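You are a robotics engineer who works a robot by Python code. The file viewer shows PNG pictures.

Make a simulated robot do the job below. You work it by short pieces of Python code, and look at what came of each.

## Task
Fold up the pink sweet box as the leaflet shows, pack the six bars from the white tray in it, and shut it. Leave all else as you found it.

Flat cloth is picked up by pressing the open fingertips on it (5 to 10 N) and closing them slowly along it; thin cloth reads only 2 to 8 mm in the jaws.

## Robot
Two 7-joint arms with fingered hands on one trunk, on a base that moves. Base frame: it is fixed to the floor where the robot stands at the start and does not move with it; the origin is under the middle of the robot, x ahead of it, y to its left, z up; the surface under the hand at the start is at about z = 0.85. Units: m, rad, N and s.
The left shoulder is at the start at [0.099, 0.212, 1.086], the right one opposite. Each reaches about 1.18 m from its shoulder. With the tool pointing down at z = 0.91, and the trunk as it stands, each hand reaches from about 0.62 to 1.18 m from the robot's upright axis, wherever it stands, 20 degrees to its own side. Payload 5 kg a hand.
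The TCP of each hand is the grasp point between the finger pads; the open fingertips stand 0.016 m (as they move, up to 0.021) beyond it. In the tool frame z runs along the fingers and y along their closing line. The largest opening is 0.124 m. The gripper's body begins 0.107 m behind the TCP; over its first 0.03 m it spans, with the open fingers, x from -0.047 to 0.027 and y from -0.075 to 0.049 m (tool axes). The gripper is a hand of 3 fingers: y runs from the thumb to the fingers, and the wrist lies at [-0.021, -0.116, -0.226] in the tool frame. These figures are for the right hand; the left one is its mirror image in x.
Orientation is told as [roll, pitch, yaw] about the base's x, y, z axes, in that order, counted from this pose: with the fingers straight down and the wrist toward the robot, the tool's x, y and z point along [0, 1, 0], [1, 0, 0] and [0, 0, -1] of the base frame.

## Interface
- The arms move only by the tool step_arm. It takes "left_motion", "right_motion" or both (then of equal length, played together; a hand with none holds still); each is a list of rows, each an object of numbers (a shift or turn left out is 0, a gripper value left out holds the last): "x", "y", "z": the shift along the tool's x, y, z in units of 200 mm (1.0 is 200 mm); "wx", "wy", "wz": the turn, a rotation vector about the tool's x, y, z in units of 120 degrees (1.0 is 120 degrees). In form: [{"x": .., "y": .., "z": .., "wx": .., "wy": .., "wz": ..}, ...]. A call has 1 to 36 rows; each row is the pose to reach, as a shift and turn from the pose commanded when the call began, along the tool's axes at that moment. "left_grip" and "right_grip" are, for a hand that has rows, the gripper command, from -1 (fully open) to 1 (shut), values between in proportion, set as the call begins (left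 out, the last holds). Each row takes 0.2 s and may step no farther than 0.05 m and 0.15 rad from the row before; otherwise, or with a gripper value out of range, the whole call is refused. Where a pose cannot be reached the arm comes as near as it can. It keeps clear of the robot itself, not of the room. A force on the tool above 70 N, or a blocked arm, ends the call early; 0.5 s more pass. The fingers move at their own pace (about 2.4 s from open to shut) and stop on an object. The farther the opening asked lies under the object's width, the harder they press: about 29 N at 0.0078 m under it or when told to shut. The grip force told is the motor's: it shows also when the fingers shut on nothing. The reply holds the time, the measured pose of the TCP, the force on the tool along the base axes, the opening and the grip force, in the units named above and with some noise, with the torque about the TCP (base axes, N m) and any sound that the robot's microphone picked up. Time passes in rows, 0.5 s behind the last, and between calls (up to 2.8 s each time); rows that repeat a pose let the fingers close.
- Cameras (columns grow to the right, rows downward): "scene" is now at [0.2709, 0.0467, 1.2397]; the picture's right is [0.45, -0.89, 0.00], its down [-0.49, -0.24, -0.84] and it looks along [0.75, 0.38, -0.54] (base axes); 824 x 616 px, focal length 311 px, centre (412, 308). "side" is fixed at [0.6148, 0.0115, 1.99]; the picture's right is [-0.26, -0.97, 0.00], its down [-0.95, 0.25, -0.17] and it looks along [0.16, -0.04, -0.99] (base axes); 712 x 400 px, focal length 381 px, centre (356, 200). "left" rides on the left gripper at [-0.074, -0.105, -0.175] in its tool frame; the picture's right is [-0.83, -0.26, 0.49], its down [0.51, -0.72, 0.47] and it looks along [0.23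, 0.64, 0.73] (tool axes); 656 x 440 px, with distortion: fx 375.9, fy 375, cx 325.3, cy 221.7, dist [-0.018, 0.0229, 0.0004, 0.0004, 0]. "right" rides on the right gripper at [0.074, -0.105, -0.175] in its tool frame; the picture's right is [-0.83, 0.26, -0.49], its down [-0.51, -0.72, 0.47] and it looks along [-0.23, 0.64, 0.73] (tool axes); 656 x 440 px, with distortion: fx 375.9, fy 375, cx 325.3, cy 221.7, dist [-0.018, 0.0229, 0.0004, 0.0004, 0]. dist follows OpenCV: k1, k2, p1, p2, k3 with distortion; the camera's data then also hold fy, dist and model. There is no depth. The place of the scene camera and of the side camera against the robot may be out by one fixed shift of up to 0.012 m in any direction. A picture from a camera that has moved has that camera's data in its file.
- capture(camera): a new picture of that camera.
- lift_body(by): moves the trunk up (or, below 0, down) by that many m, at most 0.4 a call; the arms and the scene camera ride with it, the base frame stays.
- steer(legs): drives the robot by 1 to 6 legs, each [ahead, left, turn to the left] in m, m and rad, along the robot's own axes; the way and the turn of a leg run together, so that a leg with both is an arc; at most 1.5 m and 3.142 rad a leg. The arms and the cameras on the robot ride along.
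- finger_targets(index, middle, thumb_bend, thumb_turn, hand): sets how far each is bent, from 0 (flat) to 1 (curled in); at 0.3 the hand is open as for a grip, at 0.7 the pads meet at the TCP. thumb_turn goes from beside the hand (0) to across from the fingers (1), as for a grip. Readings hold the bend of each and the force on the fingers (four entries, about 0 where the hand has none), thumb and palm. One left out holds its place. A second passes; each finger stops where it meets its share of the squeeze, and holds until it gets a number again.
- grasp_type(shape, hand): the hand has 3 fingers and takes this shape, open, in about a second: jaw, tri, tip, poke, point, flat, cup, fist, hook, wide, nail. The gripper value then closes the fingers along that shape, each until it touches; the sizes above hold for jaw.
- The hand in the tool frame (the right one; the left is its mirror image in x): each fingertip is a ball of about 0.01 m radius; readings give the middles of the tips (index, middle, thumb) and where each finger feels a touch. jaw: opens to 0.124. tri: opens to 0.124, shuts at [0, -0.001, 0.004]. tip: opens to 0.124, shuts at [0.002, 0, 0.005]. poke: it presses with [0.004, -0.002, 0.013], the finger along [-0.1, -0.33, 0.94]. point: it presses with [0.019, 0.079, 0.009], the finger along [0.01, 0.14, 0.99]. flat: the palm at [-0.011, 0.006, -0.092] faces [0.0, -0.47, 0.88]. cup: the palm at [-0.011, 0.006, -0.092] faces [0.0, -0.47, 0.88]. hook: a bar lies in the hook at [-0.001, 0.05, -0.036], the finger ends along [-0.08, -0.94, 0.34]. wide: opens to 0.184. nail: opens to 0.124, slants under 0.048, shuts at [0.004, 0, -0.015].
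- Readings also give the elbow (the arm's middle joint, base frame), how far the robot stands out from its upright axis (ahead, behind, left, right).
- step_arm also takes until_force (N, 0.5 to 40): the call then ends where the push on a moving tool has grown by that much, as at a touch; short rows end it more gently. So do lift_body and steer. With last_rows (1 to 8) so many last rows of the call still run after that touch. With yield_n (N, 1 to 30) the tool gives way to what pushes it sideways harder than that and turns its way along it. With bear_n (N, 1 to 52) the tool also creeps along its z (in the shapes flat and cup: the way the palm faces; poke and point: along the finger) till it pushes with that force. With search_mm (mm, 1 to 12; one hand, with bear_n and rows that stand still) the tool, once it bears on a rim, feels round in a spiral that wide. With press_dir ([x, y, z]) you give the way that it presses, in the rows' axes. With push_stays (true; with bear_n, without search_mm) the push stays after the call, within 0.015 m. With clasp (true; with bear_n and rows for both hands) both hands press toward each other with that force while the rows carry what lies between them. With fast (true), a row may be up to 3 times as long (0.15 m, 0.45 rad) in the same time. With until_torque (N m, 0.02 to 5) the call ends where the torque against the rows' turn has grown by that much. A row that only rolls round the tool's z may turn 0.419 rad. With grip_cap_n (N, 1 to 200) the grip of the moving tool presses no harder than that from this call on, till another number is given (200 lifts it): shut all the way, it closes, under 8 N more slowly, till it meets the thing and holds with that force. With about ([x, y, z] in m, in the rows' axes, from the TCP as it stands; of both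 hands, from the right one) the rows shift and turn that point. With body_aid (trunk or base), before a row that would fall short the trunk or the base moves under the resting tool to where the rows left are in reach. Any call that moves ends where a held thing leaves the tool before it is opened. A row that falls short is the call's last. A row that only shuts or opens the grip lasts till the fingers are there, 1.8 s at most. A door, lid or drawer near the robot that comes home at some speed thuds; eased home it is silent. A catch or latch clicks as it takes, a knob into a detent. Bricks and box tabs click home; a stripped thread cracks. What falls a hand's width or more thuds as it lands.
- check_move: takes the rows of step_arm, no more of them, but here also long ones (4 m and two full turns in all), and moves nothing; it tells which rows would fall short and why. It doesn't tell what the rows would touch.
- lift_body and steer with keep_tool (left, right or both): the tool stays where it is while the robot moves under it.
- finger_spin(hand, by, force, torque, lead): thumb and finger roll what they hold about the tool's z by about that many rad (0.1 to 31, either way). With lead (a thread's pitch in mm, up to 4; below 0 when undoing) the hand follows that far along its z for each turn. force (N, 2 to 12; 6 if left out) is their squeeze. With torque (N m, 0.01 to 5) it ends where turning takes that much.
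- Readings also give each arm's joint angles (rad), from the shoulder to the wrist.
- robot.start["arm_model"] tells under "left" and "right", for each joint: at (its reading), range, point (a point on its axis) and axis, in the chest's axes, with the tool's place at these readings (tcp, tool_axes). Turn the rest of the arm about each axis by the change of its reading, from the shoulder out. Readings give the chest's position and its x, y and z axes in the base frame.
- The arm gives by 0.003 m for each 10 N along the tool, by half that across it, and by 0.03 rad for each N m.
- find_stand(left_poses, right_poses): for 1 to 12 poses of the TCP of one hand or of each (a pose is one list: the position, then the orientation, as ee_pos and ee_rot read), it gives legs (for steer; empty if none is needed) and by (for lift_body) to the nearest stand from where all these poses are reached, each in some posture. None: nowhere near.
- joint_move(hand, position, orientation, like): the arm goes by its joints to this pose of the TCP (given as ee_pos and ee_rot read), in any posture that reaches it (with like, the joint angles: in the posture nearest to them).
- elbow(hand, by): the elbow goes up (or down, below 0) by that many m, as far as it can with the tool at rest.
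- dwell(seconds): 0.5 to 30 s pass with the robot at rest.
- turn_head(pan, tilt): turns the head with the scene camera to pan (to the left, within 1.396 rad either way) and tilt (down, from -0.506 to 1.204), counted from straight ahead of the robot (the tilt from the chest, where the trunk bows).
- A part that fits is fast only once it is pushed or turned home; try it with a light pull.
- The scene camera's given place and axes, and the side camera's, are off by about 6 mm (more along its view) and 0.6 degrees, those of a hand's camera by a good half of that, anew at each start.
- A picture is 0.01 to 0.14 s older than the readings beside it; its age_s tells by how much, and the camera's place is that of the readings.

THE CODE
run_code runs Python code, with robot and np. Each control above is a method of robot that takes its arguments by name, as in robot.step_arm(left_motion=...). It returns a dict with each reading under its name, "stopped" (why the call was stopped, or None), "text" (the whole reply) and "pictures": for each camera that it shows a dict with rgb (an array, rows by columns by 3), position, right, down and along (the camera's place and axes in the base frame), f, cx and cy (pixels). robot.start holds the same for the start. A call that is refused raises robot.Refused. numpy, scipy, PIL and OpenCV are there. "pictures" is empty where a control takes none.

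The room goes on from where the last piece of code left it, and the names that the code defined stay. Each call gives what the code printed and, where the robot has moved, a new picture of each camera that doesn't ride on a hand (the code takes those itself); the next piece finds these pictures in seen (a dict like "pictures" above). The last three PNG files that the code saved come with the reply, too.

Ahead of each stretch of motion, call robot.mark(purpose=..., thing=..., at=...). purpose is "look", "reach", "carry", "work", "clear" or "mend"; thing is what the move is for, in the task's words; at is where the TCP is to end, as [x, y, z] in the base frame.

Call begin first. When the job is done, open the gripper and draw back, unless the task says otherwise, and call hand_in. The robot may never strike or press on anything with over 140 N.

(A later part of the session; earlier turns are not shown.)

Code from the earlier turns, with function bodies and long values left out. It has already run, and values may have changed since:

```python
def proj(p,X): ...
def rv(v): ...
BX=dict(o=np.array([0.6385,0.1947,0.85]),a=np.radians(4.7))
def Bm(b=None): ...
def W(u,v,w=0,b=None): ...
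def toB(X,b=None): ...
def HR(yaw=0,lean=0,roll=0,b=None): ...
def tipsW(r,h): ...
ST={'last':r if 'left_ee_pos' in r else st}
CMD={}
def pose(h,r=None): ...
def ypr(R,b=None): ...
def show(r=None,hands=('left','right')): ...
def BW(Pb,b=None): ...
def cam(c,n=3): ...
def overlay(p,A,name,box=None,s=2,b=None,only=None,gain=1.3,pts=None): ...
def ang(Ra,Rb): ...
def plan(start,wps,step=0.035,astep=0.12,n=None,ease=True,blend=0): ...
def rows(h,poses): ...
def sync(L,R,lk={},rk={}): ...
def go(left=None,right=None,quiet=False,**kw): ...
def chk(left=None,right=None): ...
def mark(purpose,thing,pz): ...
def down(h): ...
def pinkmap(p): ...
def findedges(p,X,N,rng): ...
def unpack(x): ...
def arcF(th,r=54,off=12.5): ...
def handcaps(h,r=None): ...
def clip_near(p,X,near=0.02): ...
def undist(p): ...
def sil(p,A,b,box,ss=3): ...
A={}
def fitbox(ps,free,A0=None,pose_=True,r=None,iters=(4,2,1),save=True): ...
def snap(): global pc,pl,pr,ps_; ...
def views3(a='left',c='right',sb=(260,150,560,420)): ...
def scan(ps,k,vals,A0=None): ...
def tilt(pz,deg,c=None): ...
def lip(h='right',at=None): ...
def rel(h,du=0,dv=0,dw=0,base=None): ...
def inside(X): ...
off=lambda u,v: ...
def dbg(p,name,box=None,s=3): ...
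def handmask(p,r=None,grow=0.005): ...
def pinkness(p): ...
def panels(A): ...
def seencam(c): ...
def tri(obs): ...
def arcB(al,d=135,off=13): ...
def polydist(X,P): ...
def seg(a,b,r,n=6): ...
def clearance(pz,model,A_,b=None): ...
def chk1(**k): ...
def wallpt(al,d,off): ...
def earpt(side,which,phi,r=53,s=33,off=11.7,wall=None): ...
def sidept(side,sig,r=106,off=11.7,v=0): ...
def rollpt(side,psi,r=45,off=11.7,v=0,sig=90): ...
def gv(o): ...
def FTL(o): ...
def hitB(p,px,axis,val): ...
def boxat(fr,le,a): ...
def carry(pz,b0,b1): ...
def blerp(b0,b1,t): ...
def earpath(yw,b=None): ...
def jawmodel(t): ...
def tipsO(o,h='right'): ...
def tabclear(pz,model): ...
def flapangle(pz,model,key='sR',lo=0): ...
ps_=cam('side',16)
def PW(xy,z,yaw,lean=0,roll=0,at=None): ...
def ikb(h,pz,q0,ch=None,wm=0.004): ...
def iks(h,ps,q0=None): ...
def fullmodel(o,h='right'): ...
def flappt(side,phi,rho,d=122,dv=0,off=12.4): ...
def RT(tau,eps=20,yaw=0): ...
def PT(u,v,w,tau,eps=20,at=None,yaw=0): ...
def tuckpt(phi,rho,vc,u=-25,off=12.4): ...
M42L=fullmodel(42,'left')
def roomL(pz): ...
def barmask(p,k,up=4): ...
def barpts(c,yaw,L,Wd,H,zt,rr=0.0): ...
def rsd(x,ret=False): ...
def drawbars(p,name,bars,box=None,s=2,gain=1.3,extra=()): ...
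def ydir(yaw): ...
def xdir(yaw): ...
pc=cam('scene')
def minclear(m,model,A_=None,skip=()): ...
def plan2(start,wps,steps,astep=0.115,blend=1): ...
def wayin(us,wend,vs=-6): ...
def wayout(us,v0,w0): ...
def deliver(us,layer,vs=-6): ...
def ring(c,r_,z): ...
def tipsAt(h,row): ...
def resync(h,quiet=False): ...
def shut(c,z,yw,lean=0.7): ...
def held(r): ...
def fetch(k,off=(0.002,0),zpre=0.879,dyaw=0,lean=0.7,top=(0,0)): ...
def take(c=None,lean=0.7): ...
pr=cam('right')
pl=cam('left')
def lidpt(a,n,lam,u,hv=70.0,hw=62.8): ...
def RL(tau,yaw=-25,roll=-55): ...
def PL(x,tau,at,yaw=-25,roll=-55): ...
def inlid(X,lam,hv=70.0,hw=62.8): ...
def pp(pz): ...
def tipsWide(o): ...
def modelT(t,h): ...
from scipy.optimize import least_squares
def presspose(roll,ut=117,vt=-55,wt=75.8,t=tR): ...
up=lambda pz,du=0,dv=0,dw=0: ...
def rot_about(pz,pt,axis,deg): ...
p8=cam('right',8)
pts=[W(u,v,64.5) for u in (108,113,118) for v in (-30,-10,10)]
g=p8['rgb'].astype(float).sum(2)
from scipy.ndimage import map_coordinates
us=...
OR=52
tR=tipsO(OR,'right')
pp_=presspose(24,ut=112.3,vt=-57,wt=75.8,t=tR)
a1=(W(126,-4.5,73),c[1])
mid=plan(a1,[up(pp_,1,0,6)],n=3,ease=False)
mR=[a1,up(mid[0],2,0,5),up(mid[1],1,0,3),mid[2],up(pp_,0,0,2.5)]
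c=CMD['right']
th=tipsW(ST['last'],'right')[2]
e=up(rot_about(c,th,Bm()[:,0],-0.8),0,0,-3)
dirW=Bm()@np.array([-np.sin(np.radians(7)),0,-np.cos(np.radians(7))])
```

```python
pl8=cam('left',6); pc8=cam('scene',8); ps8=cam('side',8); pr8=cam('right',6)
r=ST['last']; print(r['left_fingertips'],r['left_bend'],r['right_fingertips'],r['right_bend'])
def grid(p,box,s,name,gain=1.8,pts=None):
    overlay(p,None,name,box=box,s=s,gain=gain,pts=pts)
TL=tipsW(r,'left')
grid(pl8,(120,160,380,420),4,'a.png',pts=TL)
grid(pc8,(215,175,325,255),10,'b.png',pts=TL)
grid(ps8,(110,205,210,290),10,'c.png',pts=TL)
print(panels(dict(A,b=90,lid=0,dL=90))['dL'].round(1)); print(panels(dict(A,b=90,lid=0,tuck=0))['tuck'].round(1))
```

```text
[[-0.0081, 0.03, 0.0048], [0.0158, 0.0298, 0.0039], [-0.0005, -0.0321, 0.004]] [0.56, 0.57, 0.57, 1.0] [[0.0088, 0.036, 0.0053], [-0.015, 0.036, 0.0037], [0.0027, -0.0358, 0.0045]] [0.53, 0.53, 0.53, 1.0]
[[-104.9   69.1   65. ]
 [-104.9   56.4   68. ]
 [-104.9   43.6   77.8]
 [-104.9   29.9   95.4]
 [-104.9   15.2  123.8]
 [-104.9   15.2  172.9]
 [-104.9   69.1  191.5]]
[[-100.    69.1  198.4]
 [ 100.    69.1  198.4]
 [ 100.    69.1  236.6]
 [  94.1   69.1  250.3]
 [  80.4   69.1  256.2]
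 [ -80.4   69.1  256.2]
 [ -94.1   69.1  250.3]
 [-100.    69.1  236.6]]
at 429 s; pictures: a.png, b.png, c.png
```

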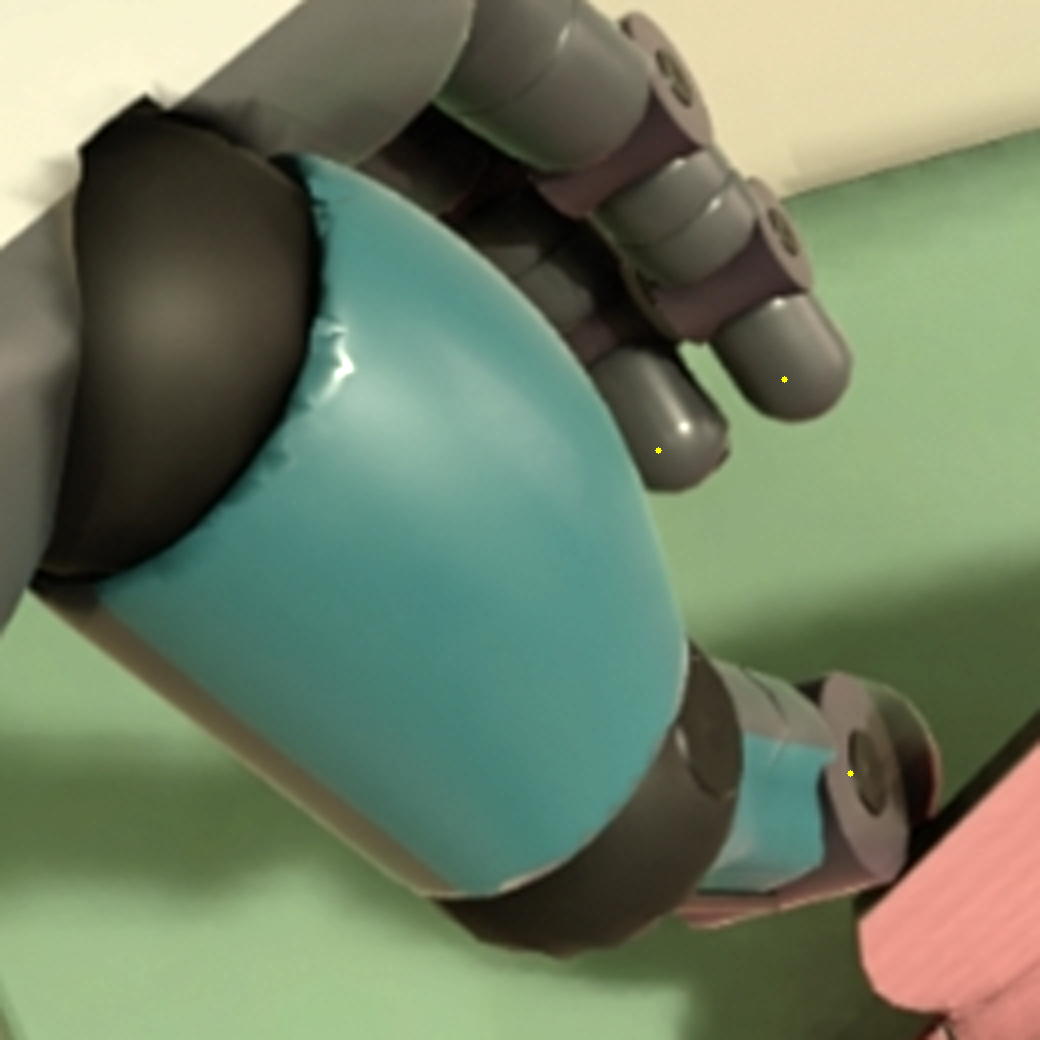

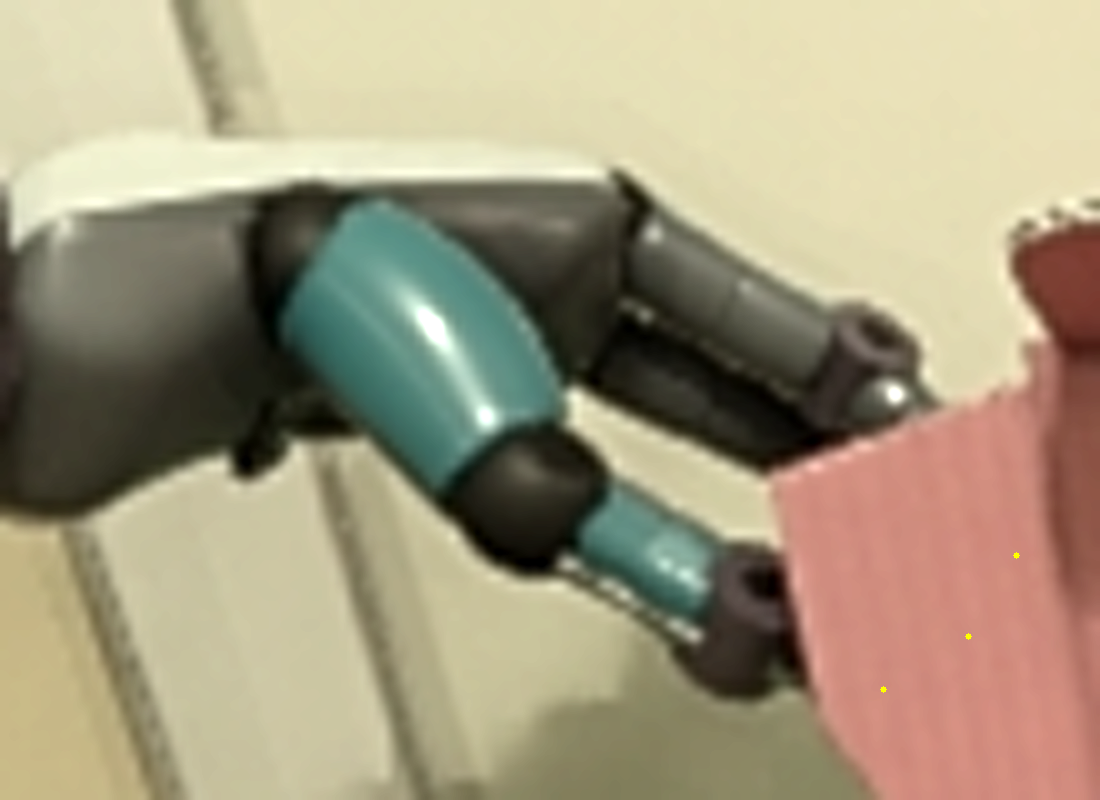

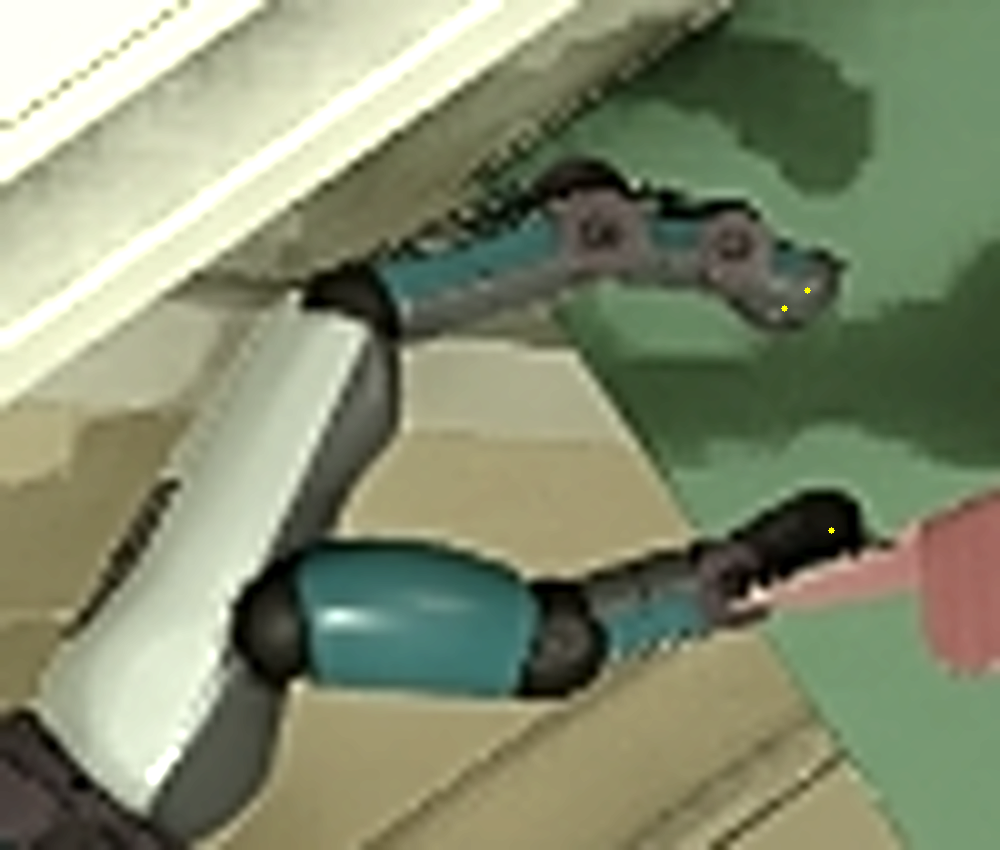

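```python
pL,RLm=pose('left')
def tri_(obs):
    f=lambda X:np.concatenate([(proj(p,np.array([X]))[0]-np.array(q))*(0.4 if p is pl8 else 1) for p,q in obs])
    s=least_squares(f,pL); return ((s.x-pL)@RLm*1000).round(1),s.fun.round(1)
print('IP',tri_([(pl8,(337,352.5)),(pc8,(291.2,233.2)),(ps8,(183.8,262.8))]))
print('MCP',tri_([(pc8,(267.7,224.5)),(ps8,(164.8,269))]))
print('base',tri_([(pc8,(246,200)),(ps8,(139,267.5))]))
print('PIP',tri_([(pl8,(288.3,179.5)),(pc8,(302.8,207.8)),(ps8,(169.8,228.5))]))
print('DIP',tri_([(pl8,(315.8,218)),(ps8,(183.5,229.5))]))
print('tipT',tri_([(pl8,(340,352)),(ps8,(192.3,257.7))]))
# right hand IP spot rays at several openings, cut with the plane x=+11 / 12
pR_,RR_=pose('right')
def cutx(q,x0):
    f=lambda yz:proj(pr8,np.array([pR_+RR_@np.array([x0,yz[0],yz[1]])/1000]))[0]-np.array(q)
    return least_squares(f,[-40,-20]).x.round(1)
for o,q in ((46,(309,350)),(81,(302,380)),(172,(306,424))):
    print(o,[cutx(q,x0).tolist() for x0 in (9,11,13)])
```

```text
IP (array([-14.2, -43.4, -22.5]), array([-0.2, -0.2,  0.3, -0. ,  0.1,  0.8]))
MCP (array([ -4.7, -48.4, -66.2]), array([ 0.3,  0.1, -0.3,  0.2]))
base (array([ -16.7,  -35.8, -121.7]), array([ 0.3,  0.1, -0.3,  0.2]))
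PIP (array([-25.5,  47.2, -44.7]), array([ 0. , -0.4, -0.3,  0.3,  0.4,  0.1]))
DIP (array([-22.1,  40.9, -13.1]), array([-0.1, -0.2,  0.3,  0.3]))
tipT (array([ -5.6, -33.6,   1.8]), array([-0.2, -0.4,  0.5,  0.8]))
46 [[-39.0, -16.8], [-41.1, -21.8], [-43.3, -26.8]]
81 [[-53.7, -19.5], [-55.4, -24.4], [-57.1, -29.3]]
172 [[-73.2, -36.0], [-74.3, -40.4], [-75.3, -44.8]]
at 429 s; pictures: none, as the robot has not moved
```

```python
resync('left')
def tL(o): 
    y=(o+21)/2000; return np.array([[-0.0085,y-0.001,0.005],[0.016,y-0.001,0.004],[0,-y-0.0005,0.004]])
def key(lam,am,um,o,tau,yaw,roll=-55,n0=10.5):
    R=RL(tau,yaw,roll); t=tL(o)
    p=W(*lidpt(am,n0,lam,um))-R@t[1]
    ni=inlid(p+R@t[0],lam)[2]
    if ni<n0: p=p+W(*lidpt(am,2*n0-ni,lam,um))-W(*lidpt(am,n0,lam,um))
    return p,R
def tuckstate(a,n,off=11.5):
    d=np.hypot(a-135.2,n); rho=np.sqrt(max(d*d-off*off,1)); return np.degrees(np.arctan2(-n,a-135.2)+np.arctan2(off,rho)),rho
def tip_(lam,phi):
    l=np.radians(lam); f=np.radians(lam+phi); return 70-135.2*np.sin(l)-57.8*np.sin(f),62.8+135.2*np.cos(l)+57.8*np.cos(f)
def info(lam,pz,o,name=''):
    X=pz[0]+tL(o)@pz[1].T; L_=np.array([inlid(x,lam) for x in X]); ph,rho=tuckstate(L_[2,1],L_[2,2])
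    print(name,'lam',lam,pp(pz),'I',L_[0].round(0),'M',L_[1].round(0),'T',L_[2].round(0),'Tw',toB(X[2]).round(0),'phi %.0f rho %.0f'%(ph,rho),'tip',np.round(tip_(lam,max(ph,55))))
    return ph
K=[(0,70,-92,42,0,-28),(15,70,-92,42,5,-28),(30,70,-92,42,10,-28),(38,70,-92,42,9,-28),(48,72,-92,85,3,-26),(57,74,-90,85,0,-18),(58,74,-86,85,0,-4),(58,74,-86,62,16,-4),(65,74,-86,62,23,-4),(70,74,-86,62,24,-4),(74,85,-84,62,8,-6),(90,105,-80,62,0,-10)]
KP=[key(*k) for k in K]
for k,pz in zip(K,KP):
    ph=info(k[0],pz,k[3])
m=plan(CMD['left'],KP,step=0.045,astep=0.14,ease=False); print(len(m)); print(chk1(left=m))
```

```text
left cmd [-148.2  129.5  124.2] [-11.4  -0.  -55. ] meas [-147.7  126.9  124.5] [-11.4  -0.  -55.1]
 lam 0 ([-101.1, 57.8, 148.2], [-28.0, -0.0, -55.0]) I [-79.  89.  11.] M [-92.  70.  17.] T [-113.   83.  -42.] Tw [-113.   28.  146.] phi 151 rho 66 tip [ 42. 147.]
 lam 15 ([-101.1, 34.5, 146.8], [-28.1, 4.4, -52.6]) I [-79.  90.  10.] M [-92.  70.  14.] T [-113.   93.  -42.] Tw [-113.    5.  142.] phi 146 rho 58 tip [ 16. 139.]
 lam 30 ([-101.1, 12.2, 138.7], [-28.4, 8.8, -50.3]) I [-79.  91.  11.] M [-92.  70.  11.] T [-113.  103.  -41.] Tw [-113.  -17.  131.] phi 141 rho 51 tip [ -6. 123.]
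 lam 38 ([-101.1, 3.4, 135.0], [-28.3, 7.9, -50.7]) I [-79.  90.  14.] M [-92.  70.  10.] T [-113.  110.  -35.] Tw [-113.  -26.  128.] phi 141 rho 42 tip [-14. 112.]
 lam 48 ([-109.5, -26.5, 131.6], [-26.0, 2.7, -53.7]) I [-79.  90.  20.] M [-92.  72.  10.] T [-130.  151.  -50.] Tw [-130.  -76.  127.] phi 85 rho 51 tip [-73. 114.]
 lam 57 ([-100.5, -37.6, 127.3], [-18.0, -0.0, -55.0]) I [-76.  88.  24.] M [-90.  74.  10.] T [-114.  168.  -35.] Tw [-114.  -90.  125.] phi 61 rho 46 tip [-94. 109.]
 lam 58 ([-83.7, -39.5, 126.3], [-4.0, -0.0, -55.0]) I [-71.  85.  26.] M [-86.  74.  11.] T [-84. 171. -34.] Tw [-84. -93. 124.] phi 58 rho 48 tip [-97. 109.]
 lam 58 ([-82.9, -30.7, 114.5], [-4.2, 16.0, -53.9]) I [-71.  89.  23.] M [-86.  74.  11.] T [-83. 139. -42.] Tw [-83. -71. 101.] phi 100 rho 41 tip [-66.  81.]
 lam 65 ([-82.9, -36.2, 101.8], [-4.3, 22.9, -53.3]) I [-71.  89.  23.] M [-86.  74.  11.] T [-83. 139. -42.] Tw [-83. -74.  83.] phi 100 rho 41 tip [-67.  64.]
 lam 70 ([-82.9, -39.5, 95.4], [-4.4, 23.9, -53.2]) I [-71.  88.  24.] M [-86.  74.  10.] T [-83. 143. -38.] Tw [-83. -77.  76.] phi 96 rho 37 tip [-71.  53.]
 lam 74 ([-82.4, -51.5, 105.9], [-6.1, 8.0, -54.2]) I [-69.  94.  28.] M [-84.  85.  10.] T [-83. 166. -11.] Tw [-83. -93.  98.] phi 40 rho 31 tip [-105.   64.]
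 lam 90 ([-81.2, -75.9, 88.7], [-10.0, -0.0, -55.0]) I [-65. 108.  30.] M [-80. 105.  11.] T [-85. 188.  24.] Tw [ -85. -118.   86.] phi -13 rho 57 tip [-98.  15.]
14
every row is in reach
at 429 s; pictures: scene, side
```

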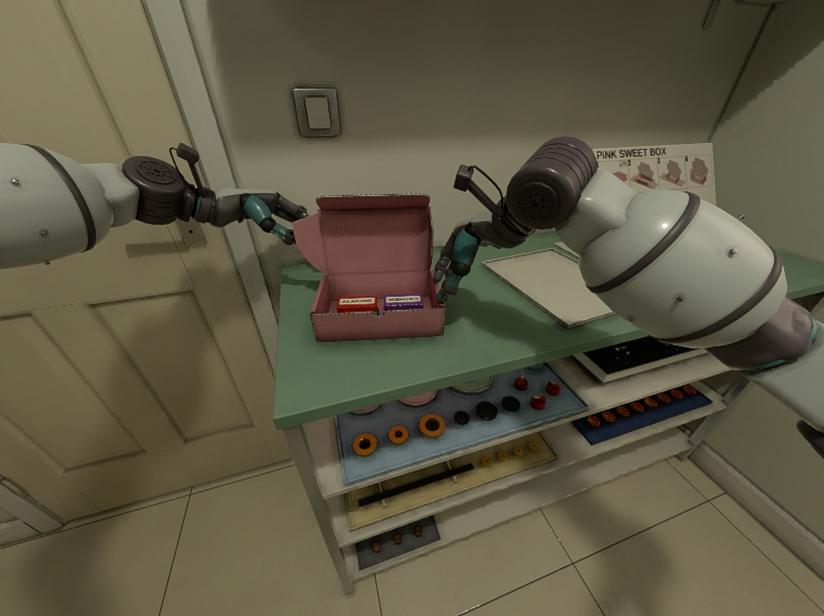

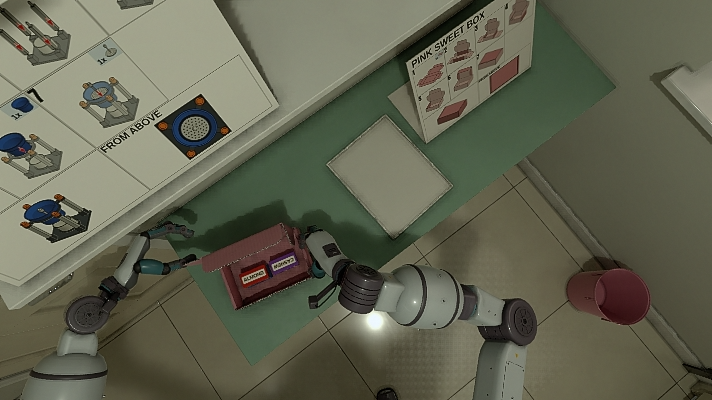

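```python
def fk(phi,d,yaw,rho=42,off=11.5,vc=72):
    f=np.radians(phi); x=np.array([-(104.9+rho*np.cos(f)+off*np.sin(f)),vc-rho*np.sin(f)+off*np.cos(f),d])
    R=RL(0,yaw); return W(*x)-R@tL(42)[2],R
SW=[fk(-9,137,-12),fk(8,146,-13),fk(28,149,-15),fk(50,149,-19),fk(72,148,-24),fk(93,146,-28)]
mL=plan2(CMD['left'],SW,[0.012,0.011,0.010,0.009,0.009,0.007],blend=1)
for pz in mL: print(pp(pz),toB(pz[0]+tL(42)@pz[1].T).round(0).tolist(),minclear([pz],{k:v for k,v in M42L.items() if k!='th'},dict(A,dL=93)),round(roomL(pz)[0]))
print(chk1(left=mL))
mark('work','left dust flap',mL[-1])
r=go(left=mL,quiet=True); show()
snap(); A['dL']=92; fitbox([pc,ps_,pr,pl],['dL','lid','b']); views3(sb=(250,150,600,380))
```

```text
([-145.3, 126.4, 130.3], [-11.6, -0.0, -55.0]) [[-130.0, 155.0, 134.0], [-145.0, 158.0, 115.0], [-149.0, 94.0, 128.0]] [(74.2, 'idx', 'dL')] 60
([-142.9, 121.5, 137.7], [-12.0, -0.0, -55.0]) [[-128.0, 150.0, 142.0], [-142.0, 153.0, 122.0], [-146.0, 90.0, 135.0]] [(68.6, 'idx', 'lid')] 65
([-142.7, 114.3, 144.2], [-12.6, -0.0, -55.0]) [[-127.0, 142.0, 148.0], [-142.0, 145.0, 129.0], [-147.0, 82.0, 142.0]] [(61.4, 'idx', 'dL')] 71
([-143.2, 105.9, 148.3], [-13.5, -0.0, -55.0]) [[-127.0, 133.0, 152.0], [-142.0, 137.0, 133.0], [-147.0, 74.0, 146.0]] [(53.1, 'idx', 'lid')] 78
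([-142.1, 97.3, 150.4], [-14.6, -0.0, -55.0]) [[-126.0, 125.0, 155.0], [-140.0, 128.0, 135.0], [-147.0, 65.0, 148.0]] [(44.2, 'idx', 'lid')] 86
([-139.2, 89.3, 151.2], [-16.3, -0.0, -55.0]) [[-122.0, 116.0, 155.0], [-136.0, 120.0, 136.0], [-145.0, 58.0, 149.0]] [(34.9, 'idx', 'lid')] 92
([-135.0, 82.1, 151.2], [-18.1, -0.0, -55.0]) [[-117.0, 108.0, 155.0], [-131.0, 113.0, 136.0], [-142.0, 51.0, 149.0]] [(25.9, 'idx', 'dL')] 98
([-129.7, 75.8, 151.0], [-20.2, -0.0, -55.0]) [[-111.0, 101.0, 155.0], [-125.0, 106.0, 136.0], [-138.0, 45.0, 149.0]] [(17.6, 'idx', 'dL')] 103
([-123.6, 70.4, 150.6], [-22.4, -0.0, -55.0]) [[-104.0, 95.0, 155.0], [-117.0, 101.0, 135.0], [-133.0, 40.0, 148.0]] [(10.9, 'idx', 'lid')] 102
([-117.4, 66.1, 150.1], [-24.4, -0.0, -55.0]) [[-97.0, 90.0, 154.0], [-110.0, 96.0, 135.0], [-128.0, 36.0, 148.0]] [(5.9, 'idx', 'lid')] 101
([-111.3, 63.1, 149.4], [-25.8, 0.0, -55.0]) [[-90.0, 87.0, 153.0], [-103.0, 93.0, 134.0], [-122.0, 33.0, 147.0]] [(2.4, 'idx', 'lid')] 100
([-106.0, 60.9, 148.8], [-27.2, -0.0, -55.0]) [[-84.0, 84.0, 153.0], [-97.0, 91.0, 133.0], [-118.0, 31.0, 146.0]] [(-0.4, 'idx', 'lid')] 99
([-102.1, 59.2, 148.3], [-28.0, -0.0, -55.0]) [[-80.0, 82.0, 152.0], [-93.0, 89.0, 133.0], [-114.0, 29.0, 146.0]] [(-2.3, 'idx', 'lid')] 100
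every row is in reach
t 432.8 stopped: None
left B [-102.4   59.3  149. ] ylr [-27.9   0.1 -54.8] F(B) [-0.5  0.5 -1.2] open 0.0429 grip 0.0 jaw q [-0.75  2.22  1.35  1.43  2.65 -0.82  0.01]
    tipsB [[-80.8, 81.8, 152.9], [-93.6, 88.5, 133.9], [-115.2, 30.2, 147.8]] ff [0.0, 0.1, 0.0, 0.0, 1.3, 0.0]
right B [118.7 -21.6  76.3] ylr [-6.9 -4.2 24.2] F(B) [ 0.8  2.4 22.8] open 0.0524 grip 0.1 wide q [ 1.74  0.69 -0.85  1.94  1.   -1.46  1.2 ]
    tipsB [[112.9, 15.2, 72.5], [135.0, 11.9, 64.2], [112.5, -58.4, 75.3]] ff [0.1, 0.0, 0.0, 0.0, 22.1, 0.0]
  > left_touch: [-, -, [-0.005, -0.0368, 0.0163]]
  > right_touch: [-, -, [-0.0058, -0.04, 0.0151]]
  > left joints allow a turn about the tool's z of: [1.396, -1.92]
Traceback (most recent call last):
  File "code19", line 57, in fitbox
    pk,s=pinkness(p); care=(~handmask(p,r))&(s>45)
                             ~~~~~~~~^^^^^
  File "code46", line 7, in handmask
    for k,(a,b_,rr) in enumerate(handcaps(h,r)):
                                 ~~~~~~~~^^^^^
  File "code19", line 9, in handcaps
    _,_,pts,_=fk(h,r[h+'_joint angles'],chest(r))
              ~~^^^^^^^^^^^^^^^^^^^^^^^^^^^^^^^^^
  File "code183", line 3, in fk
    f=np.radians(phi); x=np.array([-(104.9+rho*np.cos(f)+off*np.sin(f)),vc-rho*np.sin(f)+off*np.cos(f),d])
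TypeError: ufunc 'radians' not supported for the input types, and the inputs could not be safely coerced to any supported types according to the casting rule ''safe''
at 433 s; pictures: scene, side
```

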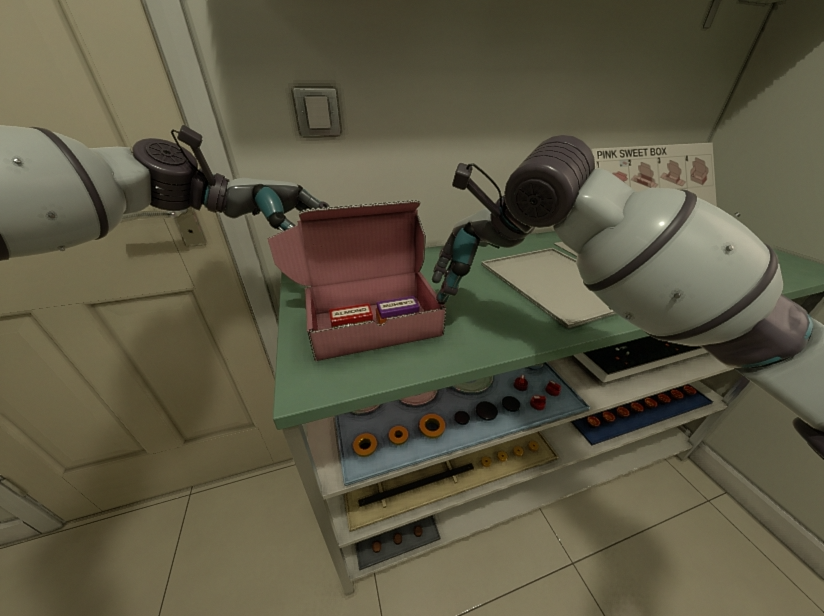

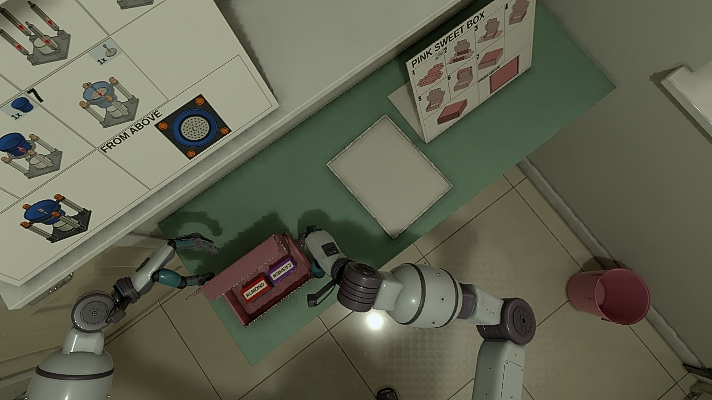

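```python
import linecache,re
flapkey=fk
for k,v in list(linecache.cache.items()):
    if k.startswith('code'):
        src=''.join(v[2])
        if re.search(r'^def fk\(h',src,re.M):
            import ast
            for node in ast.parse(src).body:
                if isinstance(node,ast.FunctionDef) and node.name=='fk':
                    s_=ast.get_source_segment(src,node); print(k,s_); lastfk=s_
exec(lastfk)
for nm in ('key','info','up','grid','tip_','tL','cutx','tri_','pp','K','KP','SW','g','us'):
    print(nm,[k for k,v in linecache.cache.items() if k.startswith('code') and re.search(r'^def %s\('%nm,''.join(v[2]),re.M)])
BX0=dict(BX)
piv=W(112,-58,0); Q=rv([0,0,np.radians(14)]); BX['o']=piv+Q@(BX0['o']-piv); BX['a']=BX0['a']+np.radians(14)
A['dL']=10
fitbox([pc,ps_,pr,pl],['dL','lid','b'],iters=(8,4,2,1)); views3(sb=(250,150,600,380)); print(BX); show()
```

```text
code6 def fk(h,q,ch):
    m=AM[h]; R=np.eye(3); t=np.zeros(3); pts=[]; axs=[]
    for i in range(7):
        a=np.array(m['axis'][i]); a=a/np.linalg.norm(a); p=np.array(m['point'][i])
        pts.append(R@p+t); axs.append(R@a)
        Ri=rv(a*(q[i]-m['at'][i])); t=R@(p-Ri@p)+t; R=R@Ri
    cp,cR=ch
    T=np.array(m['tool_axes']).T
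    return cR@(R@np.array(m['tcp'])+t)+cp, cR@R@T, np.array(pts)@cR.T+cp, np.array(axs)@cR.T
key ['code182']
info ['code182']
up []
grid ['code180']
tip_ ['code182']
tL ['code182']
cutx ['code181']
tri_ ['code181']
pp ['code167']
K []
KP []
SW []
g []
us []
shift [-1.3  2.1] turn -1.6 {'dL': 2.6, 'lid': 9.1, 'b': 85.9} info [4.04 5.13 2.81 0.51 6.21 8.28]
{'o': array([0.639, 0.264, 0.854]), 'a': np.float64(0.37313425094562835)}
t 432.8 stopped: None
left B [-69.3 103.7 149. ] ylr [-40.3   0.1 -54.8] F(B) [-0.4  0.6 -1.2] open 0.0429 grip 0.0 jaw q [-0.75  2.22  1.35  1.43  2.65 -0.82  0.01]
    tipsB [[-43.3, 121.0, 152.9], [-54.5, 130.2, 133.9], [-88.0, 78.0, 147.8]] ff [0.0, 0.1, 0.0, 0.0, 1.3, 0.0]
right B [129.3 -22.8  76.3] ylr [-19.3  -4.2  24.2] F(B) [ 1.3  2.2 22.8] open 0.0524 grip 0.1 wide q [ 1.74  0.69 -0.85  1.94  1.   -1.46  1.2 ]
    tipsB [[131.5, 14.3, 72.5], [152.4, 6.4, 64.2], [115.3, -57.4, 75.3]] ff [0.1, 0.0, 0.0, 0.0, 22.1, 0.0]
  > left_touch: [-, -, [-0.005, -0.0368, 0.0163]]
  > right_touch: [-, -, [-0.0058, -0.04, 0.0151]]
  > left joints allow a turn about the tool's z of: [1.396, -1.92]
at 433 s; pictures: a.png, c.png, b.png
```

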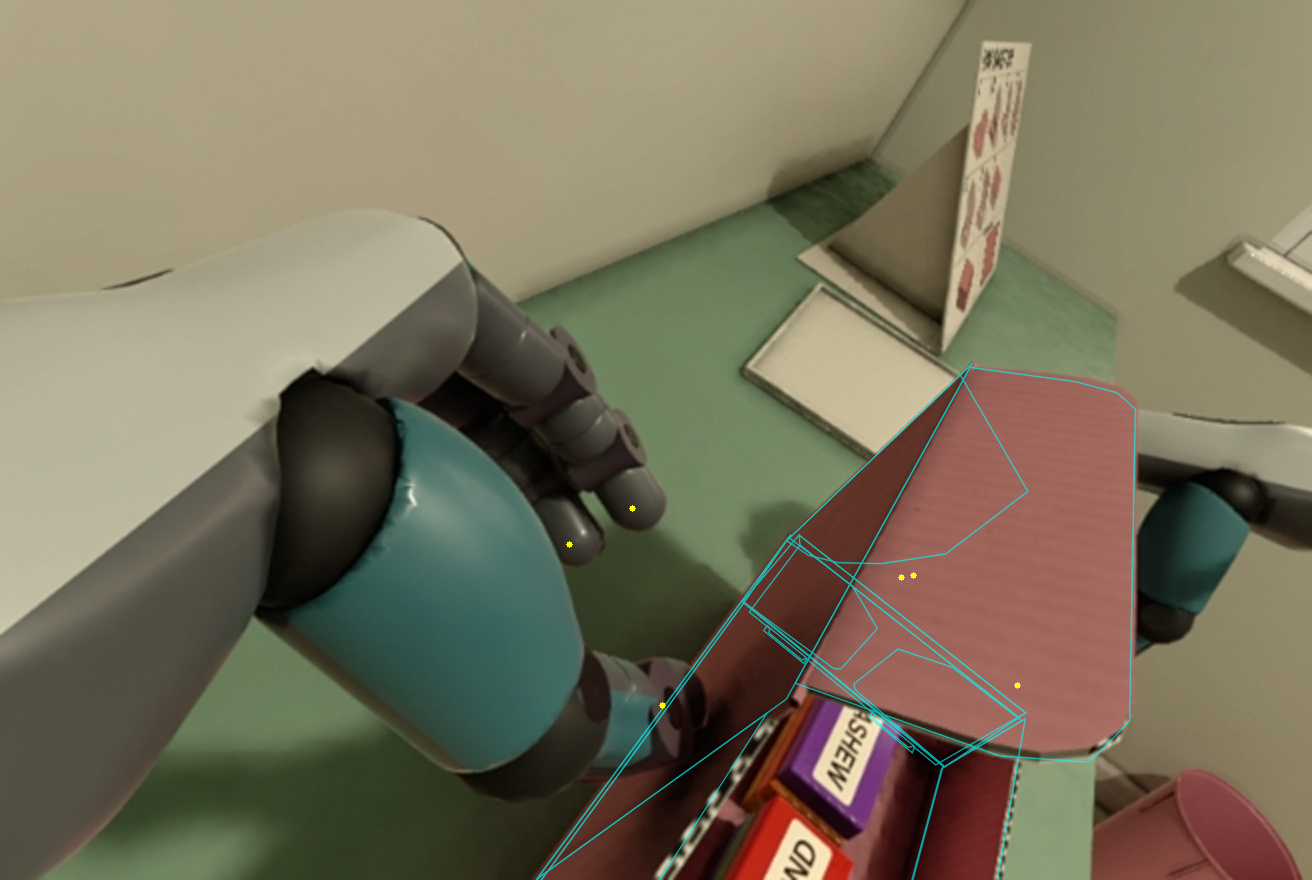

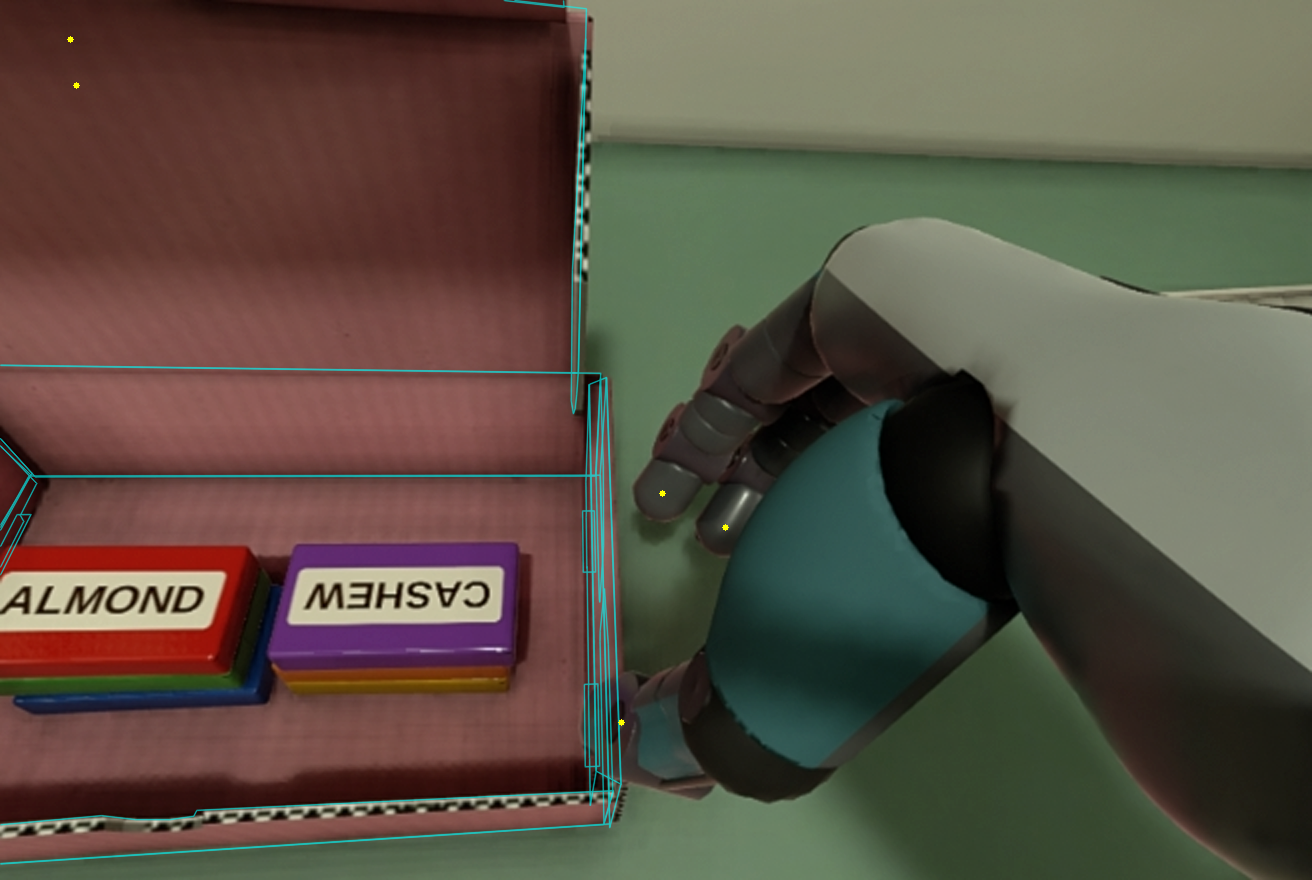

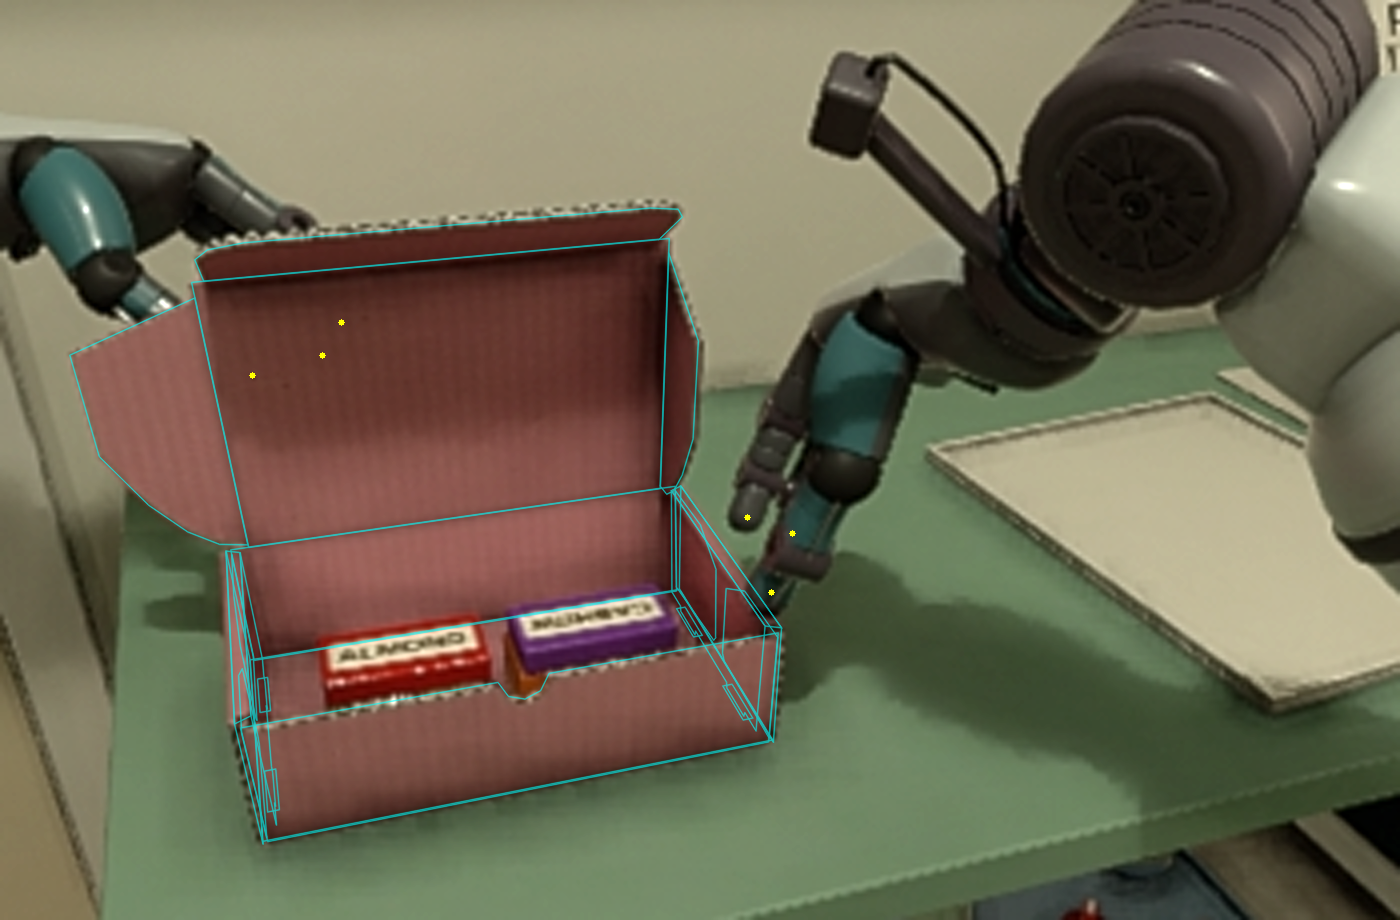

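```python
resync('right'); resync('left')
OR=67; tR=tipsO(OR,'right')
def presspose2(roll,ui,ut,vt,wi,wt,t):
    def res(x):
        R=HR(x[0],x[1],roll); d=(R@(t[0]-t[2]))@Bm()*1000
        return [d[0]-(ui-ut),d[2]-(wi-wt)]
    x=least_squares(res,[0,0]).x; R=HR(x[0],x[1],roll)
    return W(ut,vt,wt)-R@t[2],R
pp_=presspose2(24,113.5,114,-57,74,80,tR); print(pp(pp_),toB(pp_[0]+tR@pp_[1].T).round(1))
c=CMD['right']; a1=(pose('right')[0]+np.array([0,0,0.002]),c[1])
mid=plan(a1,[up(pp_,0,0,7)],n=3,ease=False)
mR=[a1,up(mid[0],0,0,5),up(mid[1],0,0,3),mid[2],up(pp_,0,0,3)]
for i,pz in enumerate(mR):
    o=min(OR,52+11*(i+1)); print('R',i,pp(pz),o,minclear([pz],modelT(tipsWide(o),'right')),toB(pz[0]+tipsWide(o)@pz[1].T).round(0).tolist())
def thk(u,v,w,yaw,tau=0,o=42): 
    R=RL(tau,yaw); return W(u,v,w)-R@tL(o)[2],R
mL=plan2(CMD['left'],[thk(-100,93,146,-37),thk(-135,96,134,-29),thk(-150,92,126,-25)],[0.016,0.022,0.012])
for pz in mL: print('L',pp(pz),minclear([pz],M42L,dict(A,lid=4,dL=0)),round(roomL(pz)[0]))
print(chk1(left=mL,right=mR))
K=[(0,70,-92,42,0,-28),(15,70,-92,42,5,-28),(30,70,-92,42,10,-28),(38,70,-92,42,9,-28),(48,72,-92,80,3,-26),(57,74,-90,80,0,-18),(58,74,-86,80,0,-6),(58,74,-86,51,16,-6),(65,74,-86,51,23,-6),(70,74,-86,51,24,-6),(74,85,-84,51,8,-8),(90,105,-80,51,0,-12)]
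KP=[key(*k) for k in K]
m=plan(CMD['left'],[mL[-1],flapkey(45,124,-25)]+KP,step=0.045,astep=0.14,ease=False); print(len(m)); print(chk1(left=m))
```

```text
right cmd [127.9 -22.4  63.2] [-19.2  -2.9  23.9] meas [129.3 -22.8  76.3] [-19.3  -4.2  24.2]
left cmd [-69.1 103.5 148.3] [-40.4  -0.  -55. ] meas [-69.3 103.7 149. ] [-40.3   0.1 -54.8]
([119.7, -13.2, 79.3], [-5.3, -5.7, 24.0]) [[113.5  31.3  74. ]
 [136.1  28.2  63.9]
 [114.  -57.   80. ]]
R 0 ([129.3, -22.8, 78.3], [-19.2, -2.9, 23.9]) 63 [(-0.4, 'th', 'pR')] [[134.0, 20.0, 76.0], [155.0, 12.0, 65.0], [114.0, -62.0, 77.0]]
R 1 ([126.1, -19.6, 86.0], [-14.6, -3.9, 23.9]) 67 [(8.2, 'th', 'pR')] [[127.0, 25.0, 82.0], [149.0, 19.0, 72.0], [114.0, -62.0, 86.0]]
R 2 ([122.9, -16.4, 86.6], [-9.9, -4.8, 23.9]) 67 [(6.7, 'idx', 'sR')] [[121.0, 28.0, 82.0], [143.0, 24.0, 72.0], [114.0, -60.0, 87.0]]
R 3 ([119.7, -13.2, 86.3], [-5.3, -5.7, 24.0]) 67 [(1.4, 'idx', 'dR')] [[114.0, 31.0, 81.0], [136.0, 28.0, 71.0], [114.0, -57.0, 87.0]]
R 4 ([119.7, -13.2, 82.3], [-5.3, -5.7, 24.0]) 67 [(0.9, 'idx', 'pR')] [[114.0, 31.0, 77.0], [136.0, 28.0, 67.0], [114.0, -57.0, 83.0]]
L ([-75.8, 111.0, 148.2], [-39.1, -0.0, -55.0]) [(-1.7, 'th', 'lid')] 96
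L ([-87.4, 118.7, 146.4], [-36.6, -0.0, -55.0]) [(5.2, 'th', 'lid')] 94
L ([-104.7, 123.2, 141.7], [-32.6, 0.0, -55.0]) [(8.6, 'th', 'dL')] 101
L ([-121.5, 124.4, 136.0], [-28.7, -0.0, -55.0]) [(8.9, 'th', 'dL')] 108
L ([-132.7, 123.6, 131.5], [-26.3, -0.0, -55.0]) [(7.7, 'th', 'dL')] 112
L ([-139.4, 122.4, 128.3], [-25.0, -0.0, -55.0]) [(6.2, 'th', 'dL')] 114
every row is in reach
15
every row is in reach
at 433 s; pictures: scene, side
```

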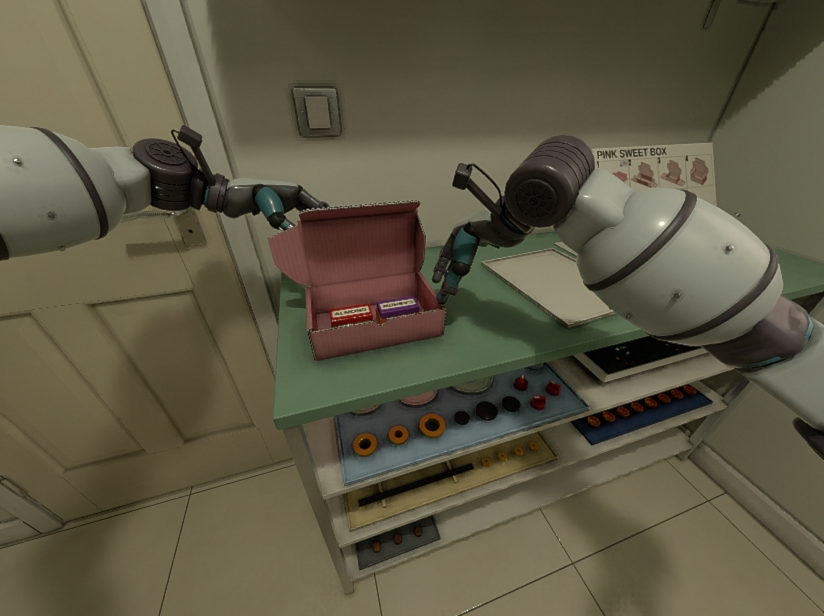

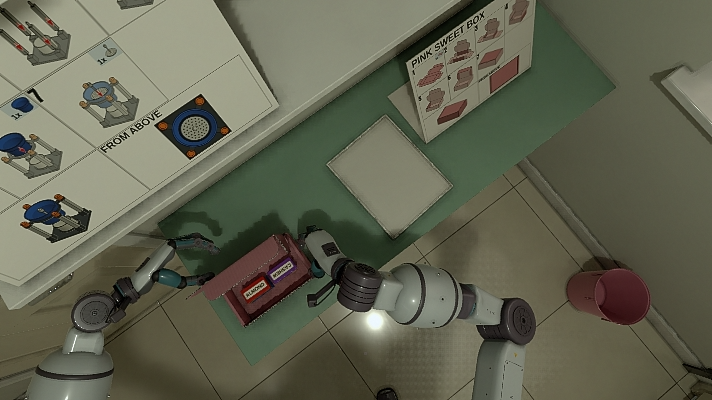

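```python
mark('mend','left dust flap',mL[-1])
r=go(left=mL,right=mR,right_grip=1-2*OR/184)
snap(); fitbox([pc,ps_,pr,pl],['dL','lid','b','dR'],iters=(4,2,1)); views3(sb=(250,150,600,380)); show()
```

```text
t 435.2 stopped: None
left B [-138.7  123.   128.1] ylr [-25.1  -0.1 -55.1] F(B) [-1.2 -0.5 -1.2] open 0.0419 grip 0.1 jaw q [-0.69  2.06  1.24  1.58  2.54 -0.6   0.18]
    tipsB [[-118.2, 146.5, 132.0], [-131.3, 152.5, 112.9], [-148.8, 92.4, 126.5]] ff [0.0, 0.1, 0.0, 0.1, 0.1, 0.1]
right B [119.1 -13.8  82.2] ylr [-5.6 -5.7 23.9] F(B) [-0.4 -0.4  0. ] open 0.0673 grip 0.1 wide q [ 1.77  0.65 -0.84  1.83  1.18 -1.43  0.92]
    tipsB [[113.0, 29.9, 76.2], [136.1, 25.9, 67.6], [115.1, -59.2, 83.2]] ff [0.0, 0.0, 0.1, 0.1, 0.0, 0.1]
  > left joints allow a turn about the tool's z of: [0.698, -2.443]
  > right joints allow a turn about the tool's z of: [2.793, -3.491]
shift [ 0.4 -0.1] turn 0.07 {'dL': 0.7, 'lid': 1.4, 'b': 88.8, 'dR': 93.9} info [3.79 5.84 3.76 1.82 7.79 9.97 0.75]
t 435.2 stopped: None
left B [-138.9  123.2  128.1] ylr [-25.2  -0.1 -55.1] F(B) [-1.2 -0.5 -1.2] open 0.0419 grip 0.1 jaw q [-0.69  2.06  1.24  1.58  2.54 -0.6   0.18]
    tipsB [[-118.4, 146.7, 132.0], [-131.5, 152.7, 112.9], [-149.0, 92.6, 126.5]] ff [0.0, 0.1, 0.0, 0.1, 0.1, 0.1]
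right B [118.7 -13.9  82.2] ylr [-5.6 -5.7 23.9] F(B) [-0.4 -0.4  0. ] open 0.0673 grip 0.1 wide q [ 1.77  0.65 -0.84  1.83  1.18 -1.43  0.92]
    tipsB [[112.7, 29.8, 76.2], [135.8, 25.8, 67.6], [114.7, -59.3, 83.2]] ff [0.0, 0.0, 0.1, 0.1, 0.0, 0.1]
  > left joints allow a turn about the tool's z of: [0.698, -2.443]
  > right joints allow a turn about the tool's z of: [2.793, -3.491]
at 435 s; pictures: scene, side, a.png, c.png, b.png
```

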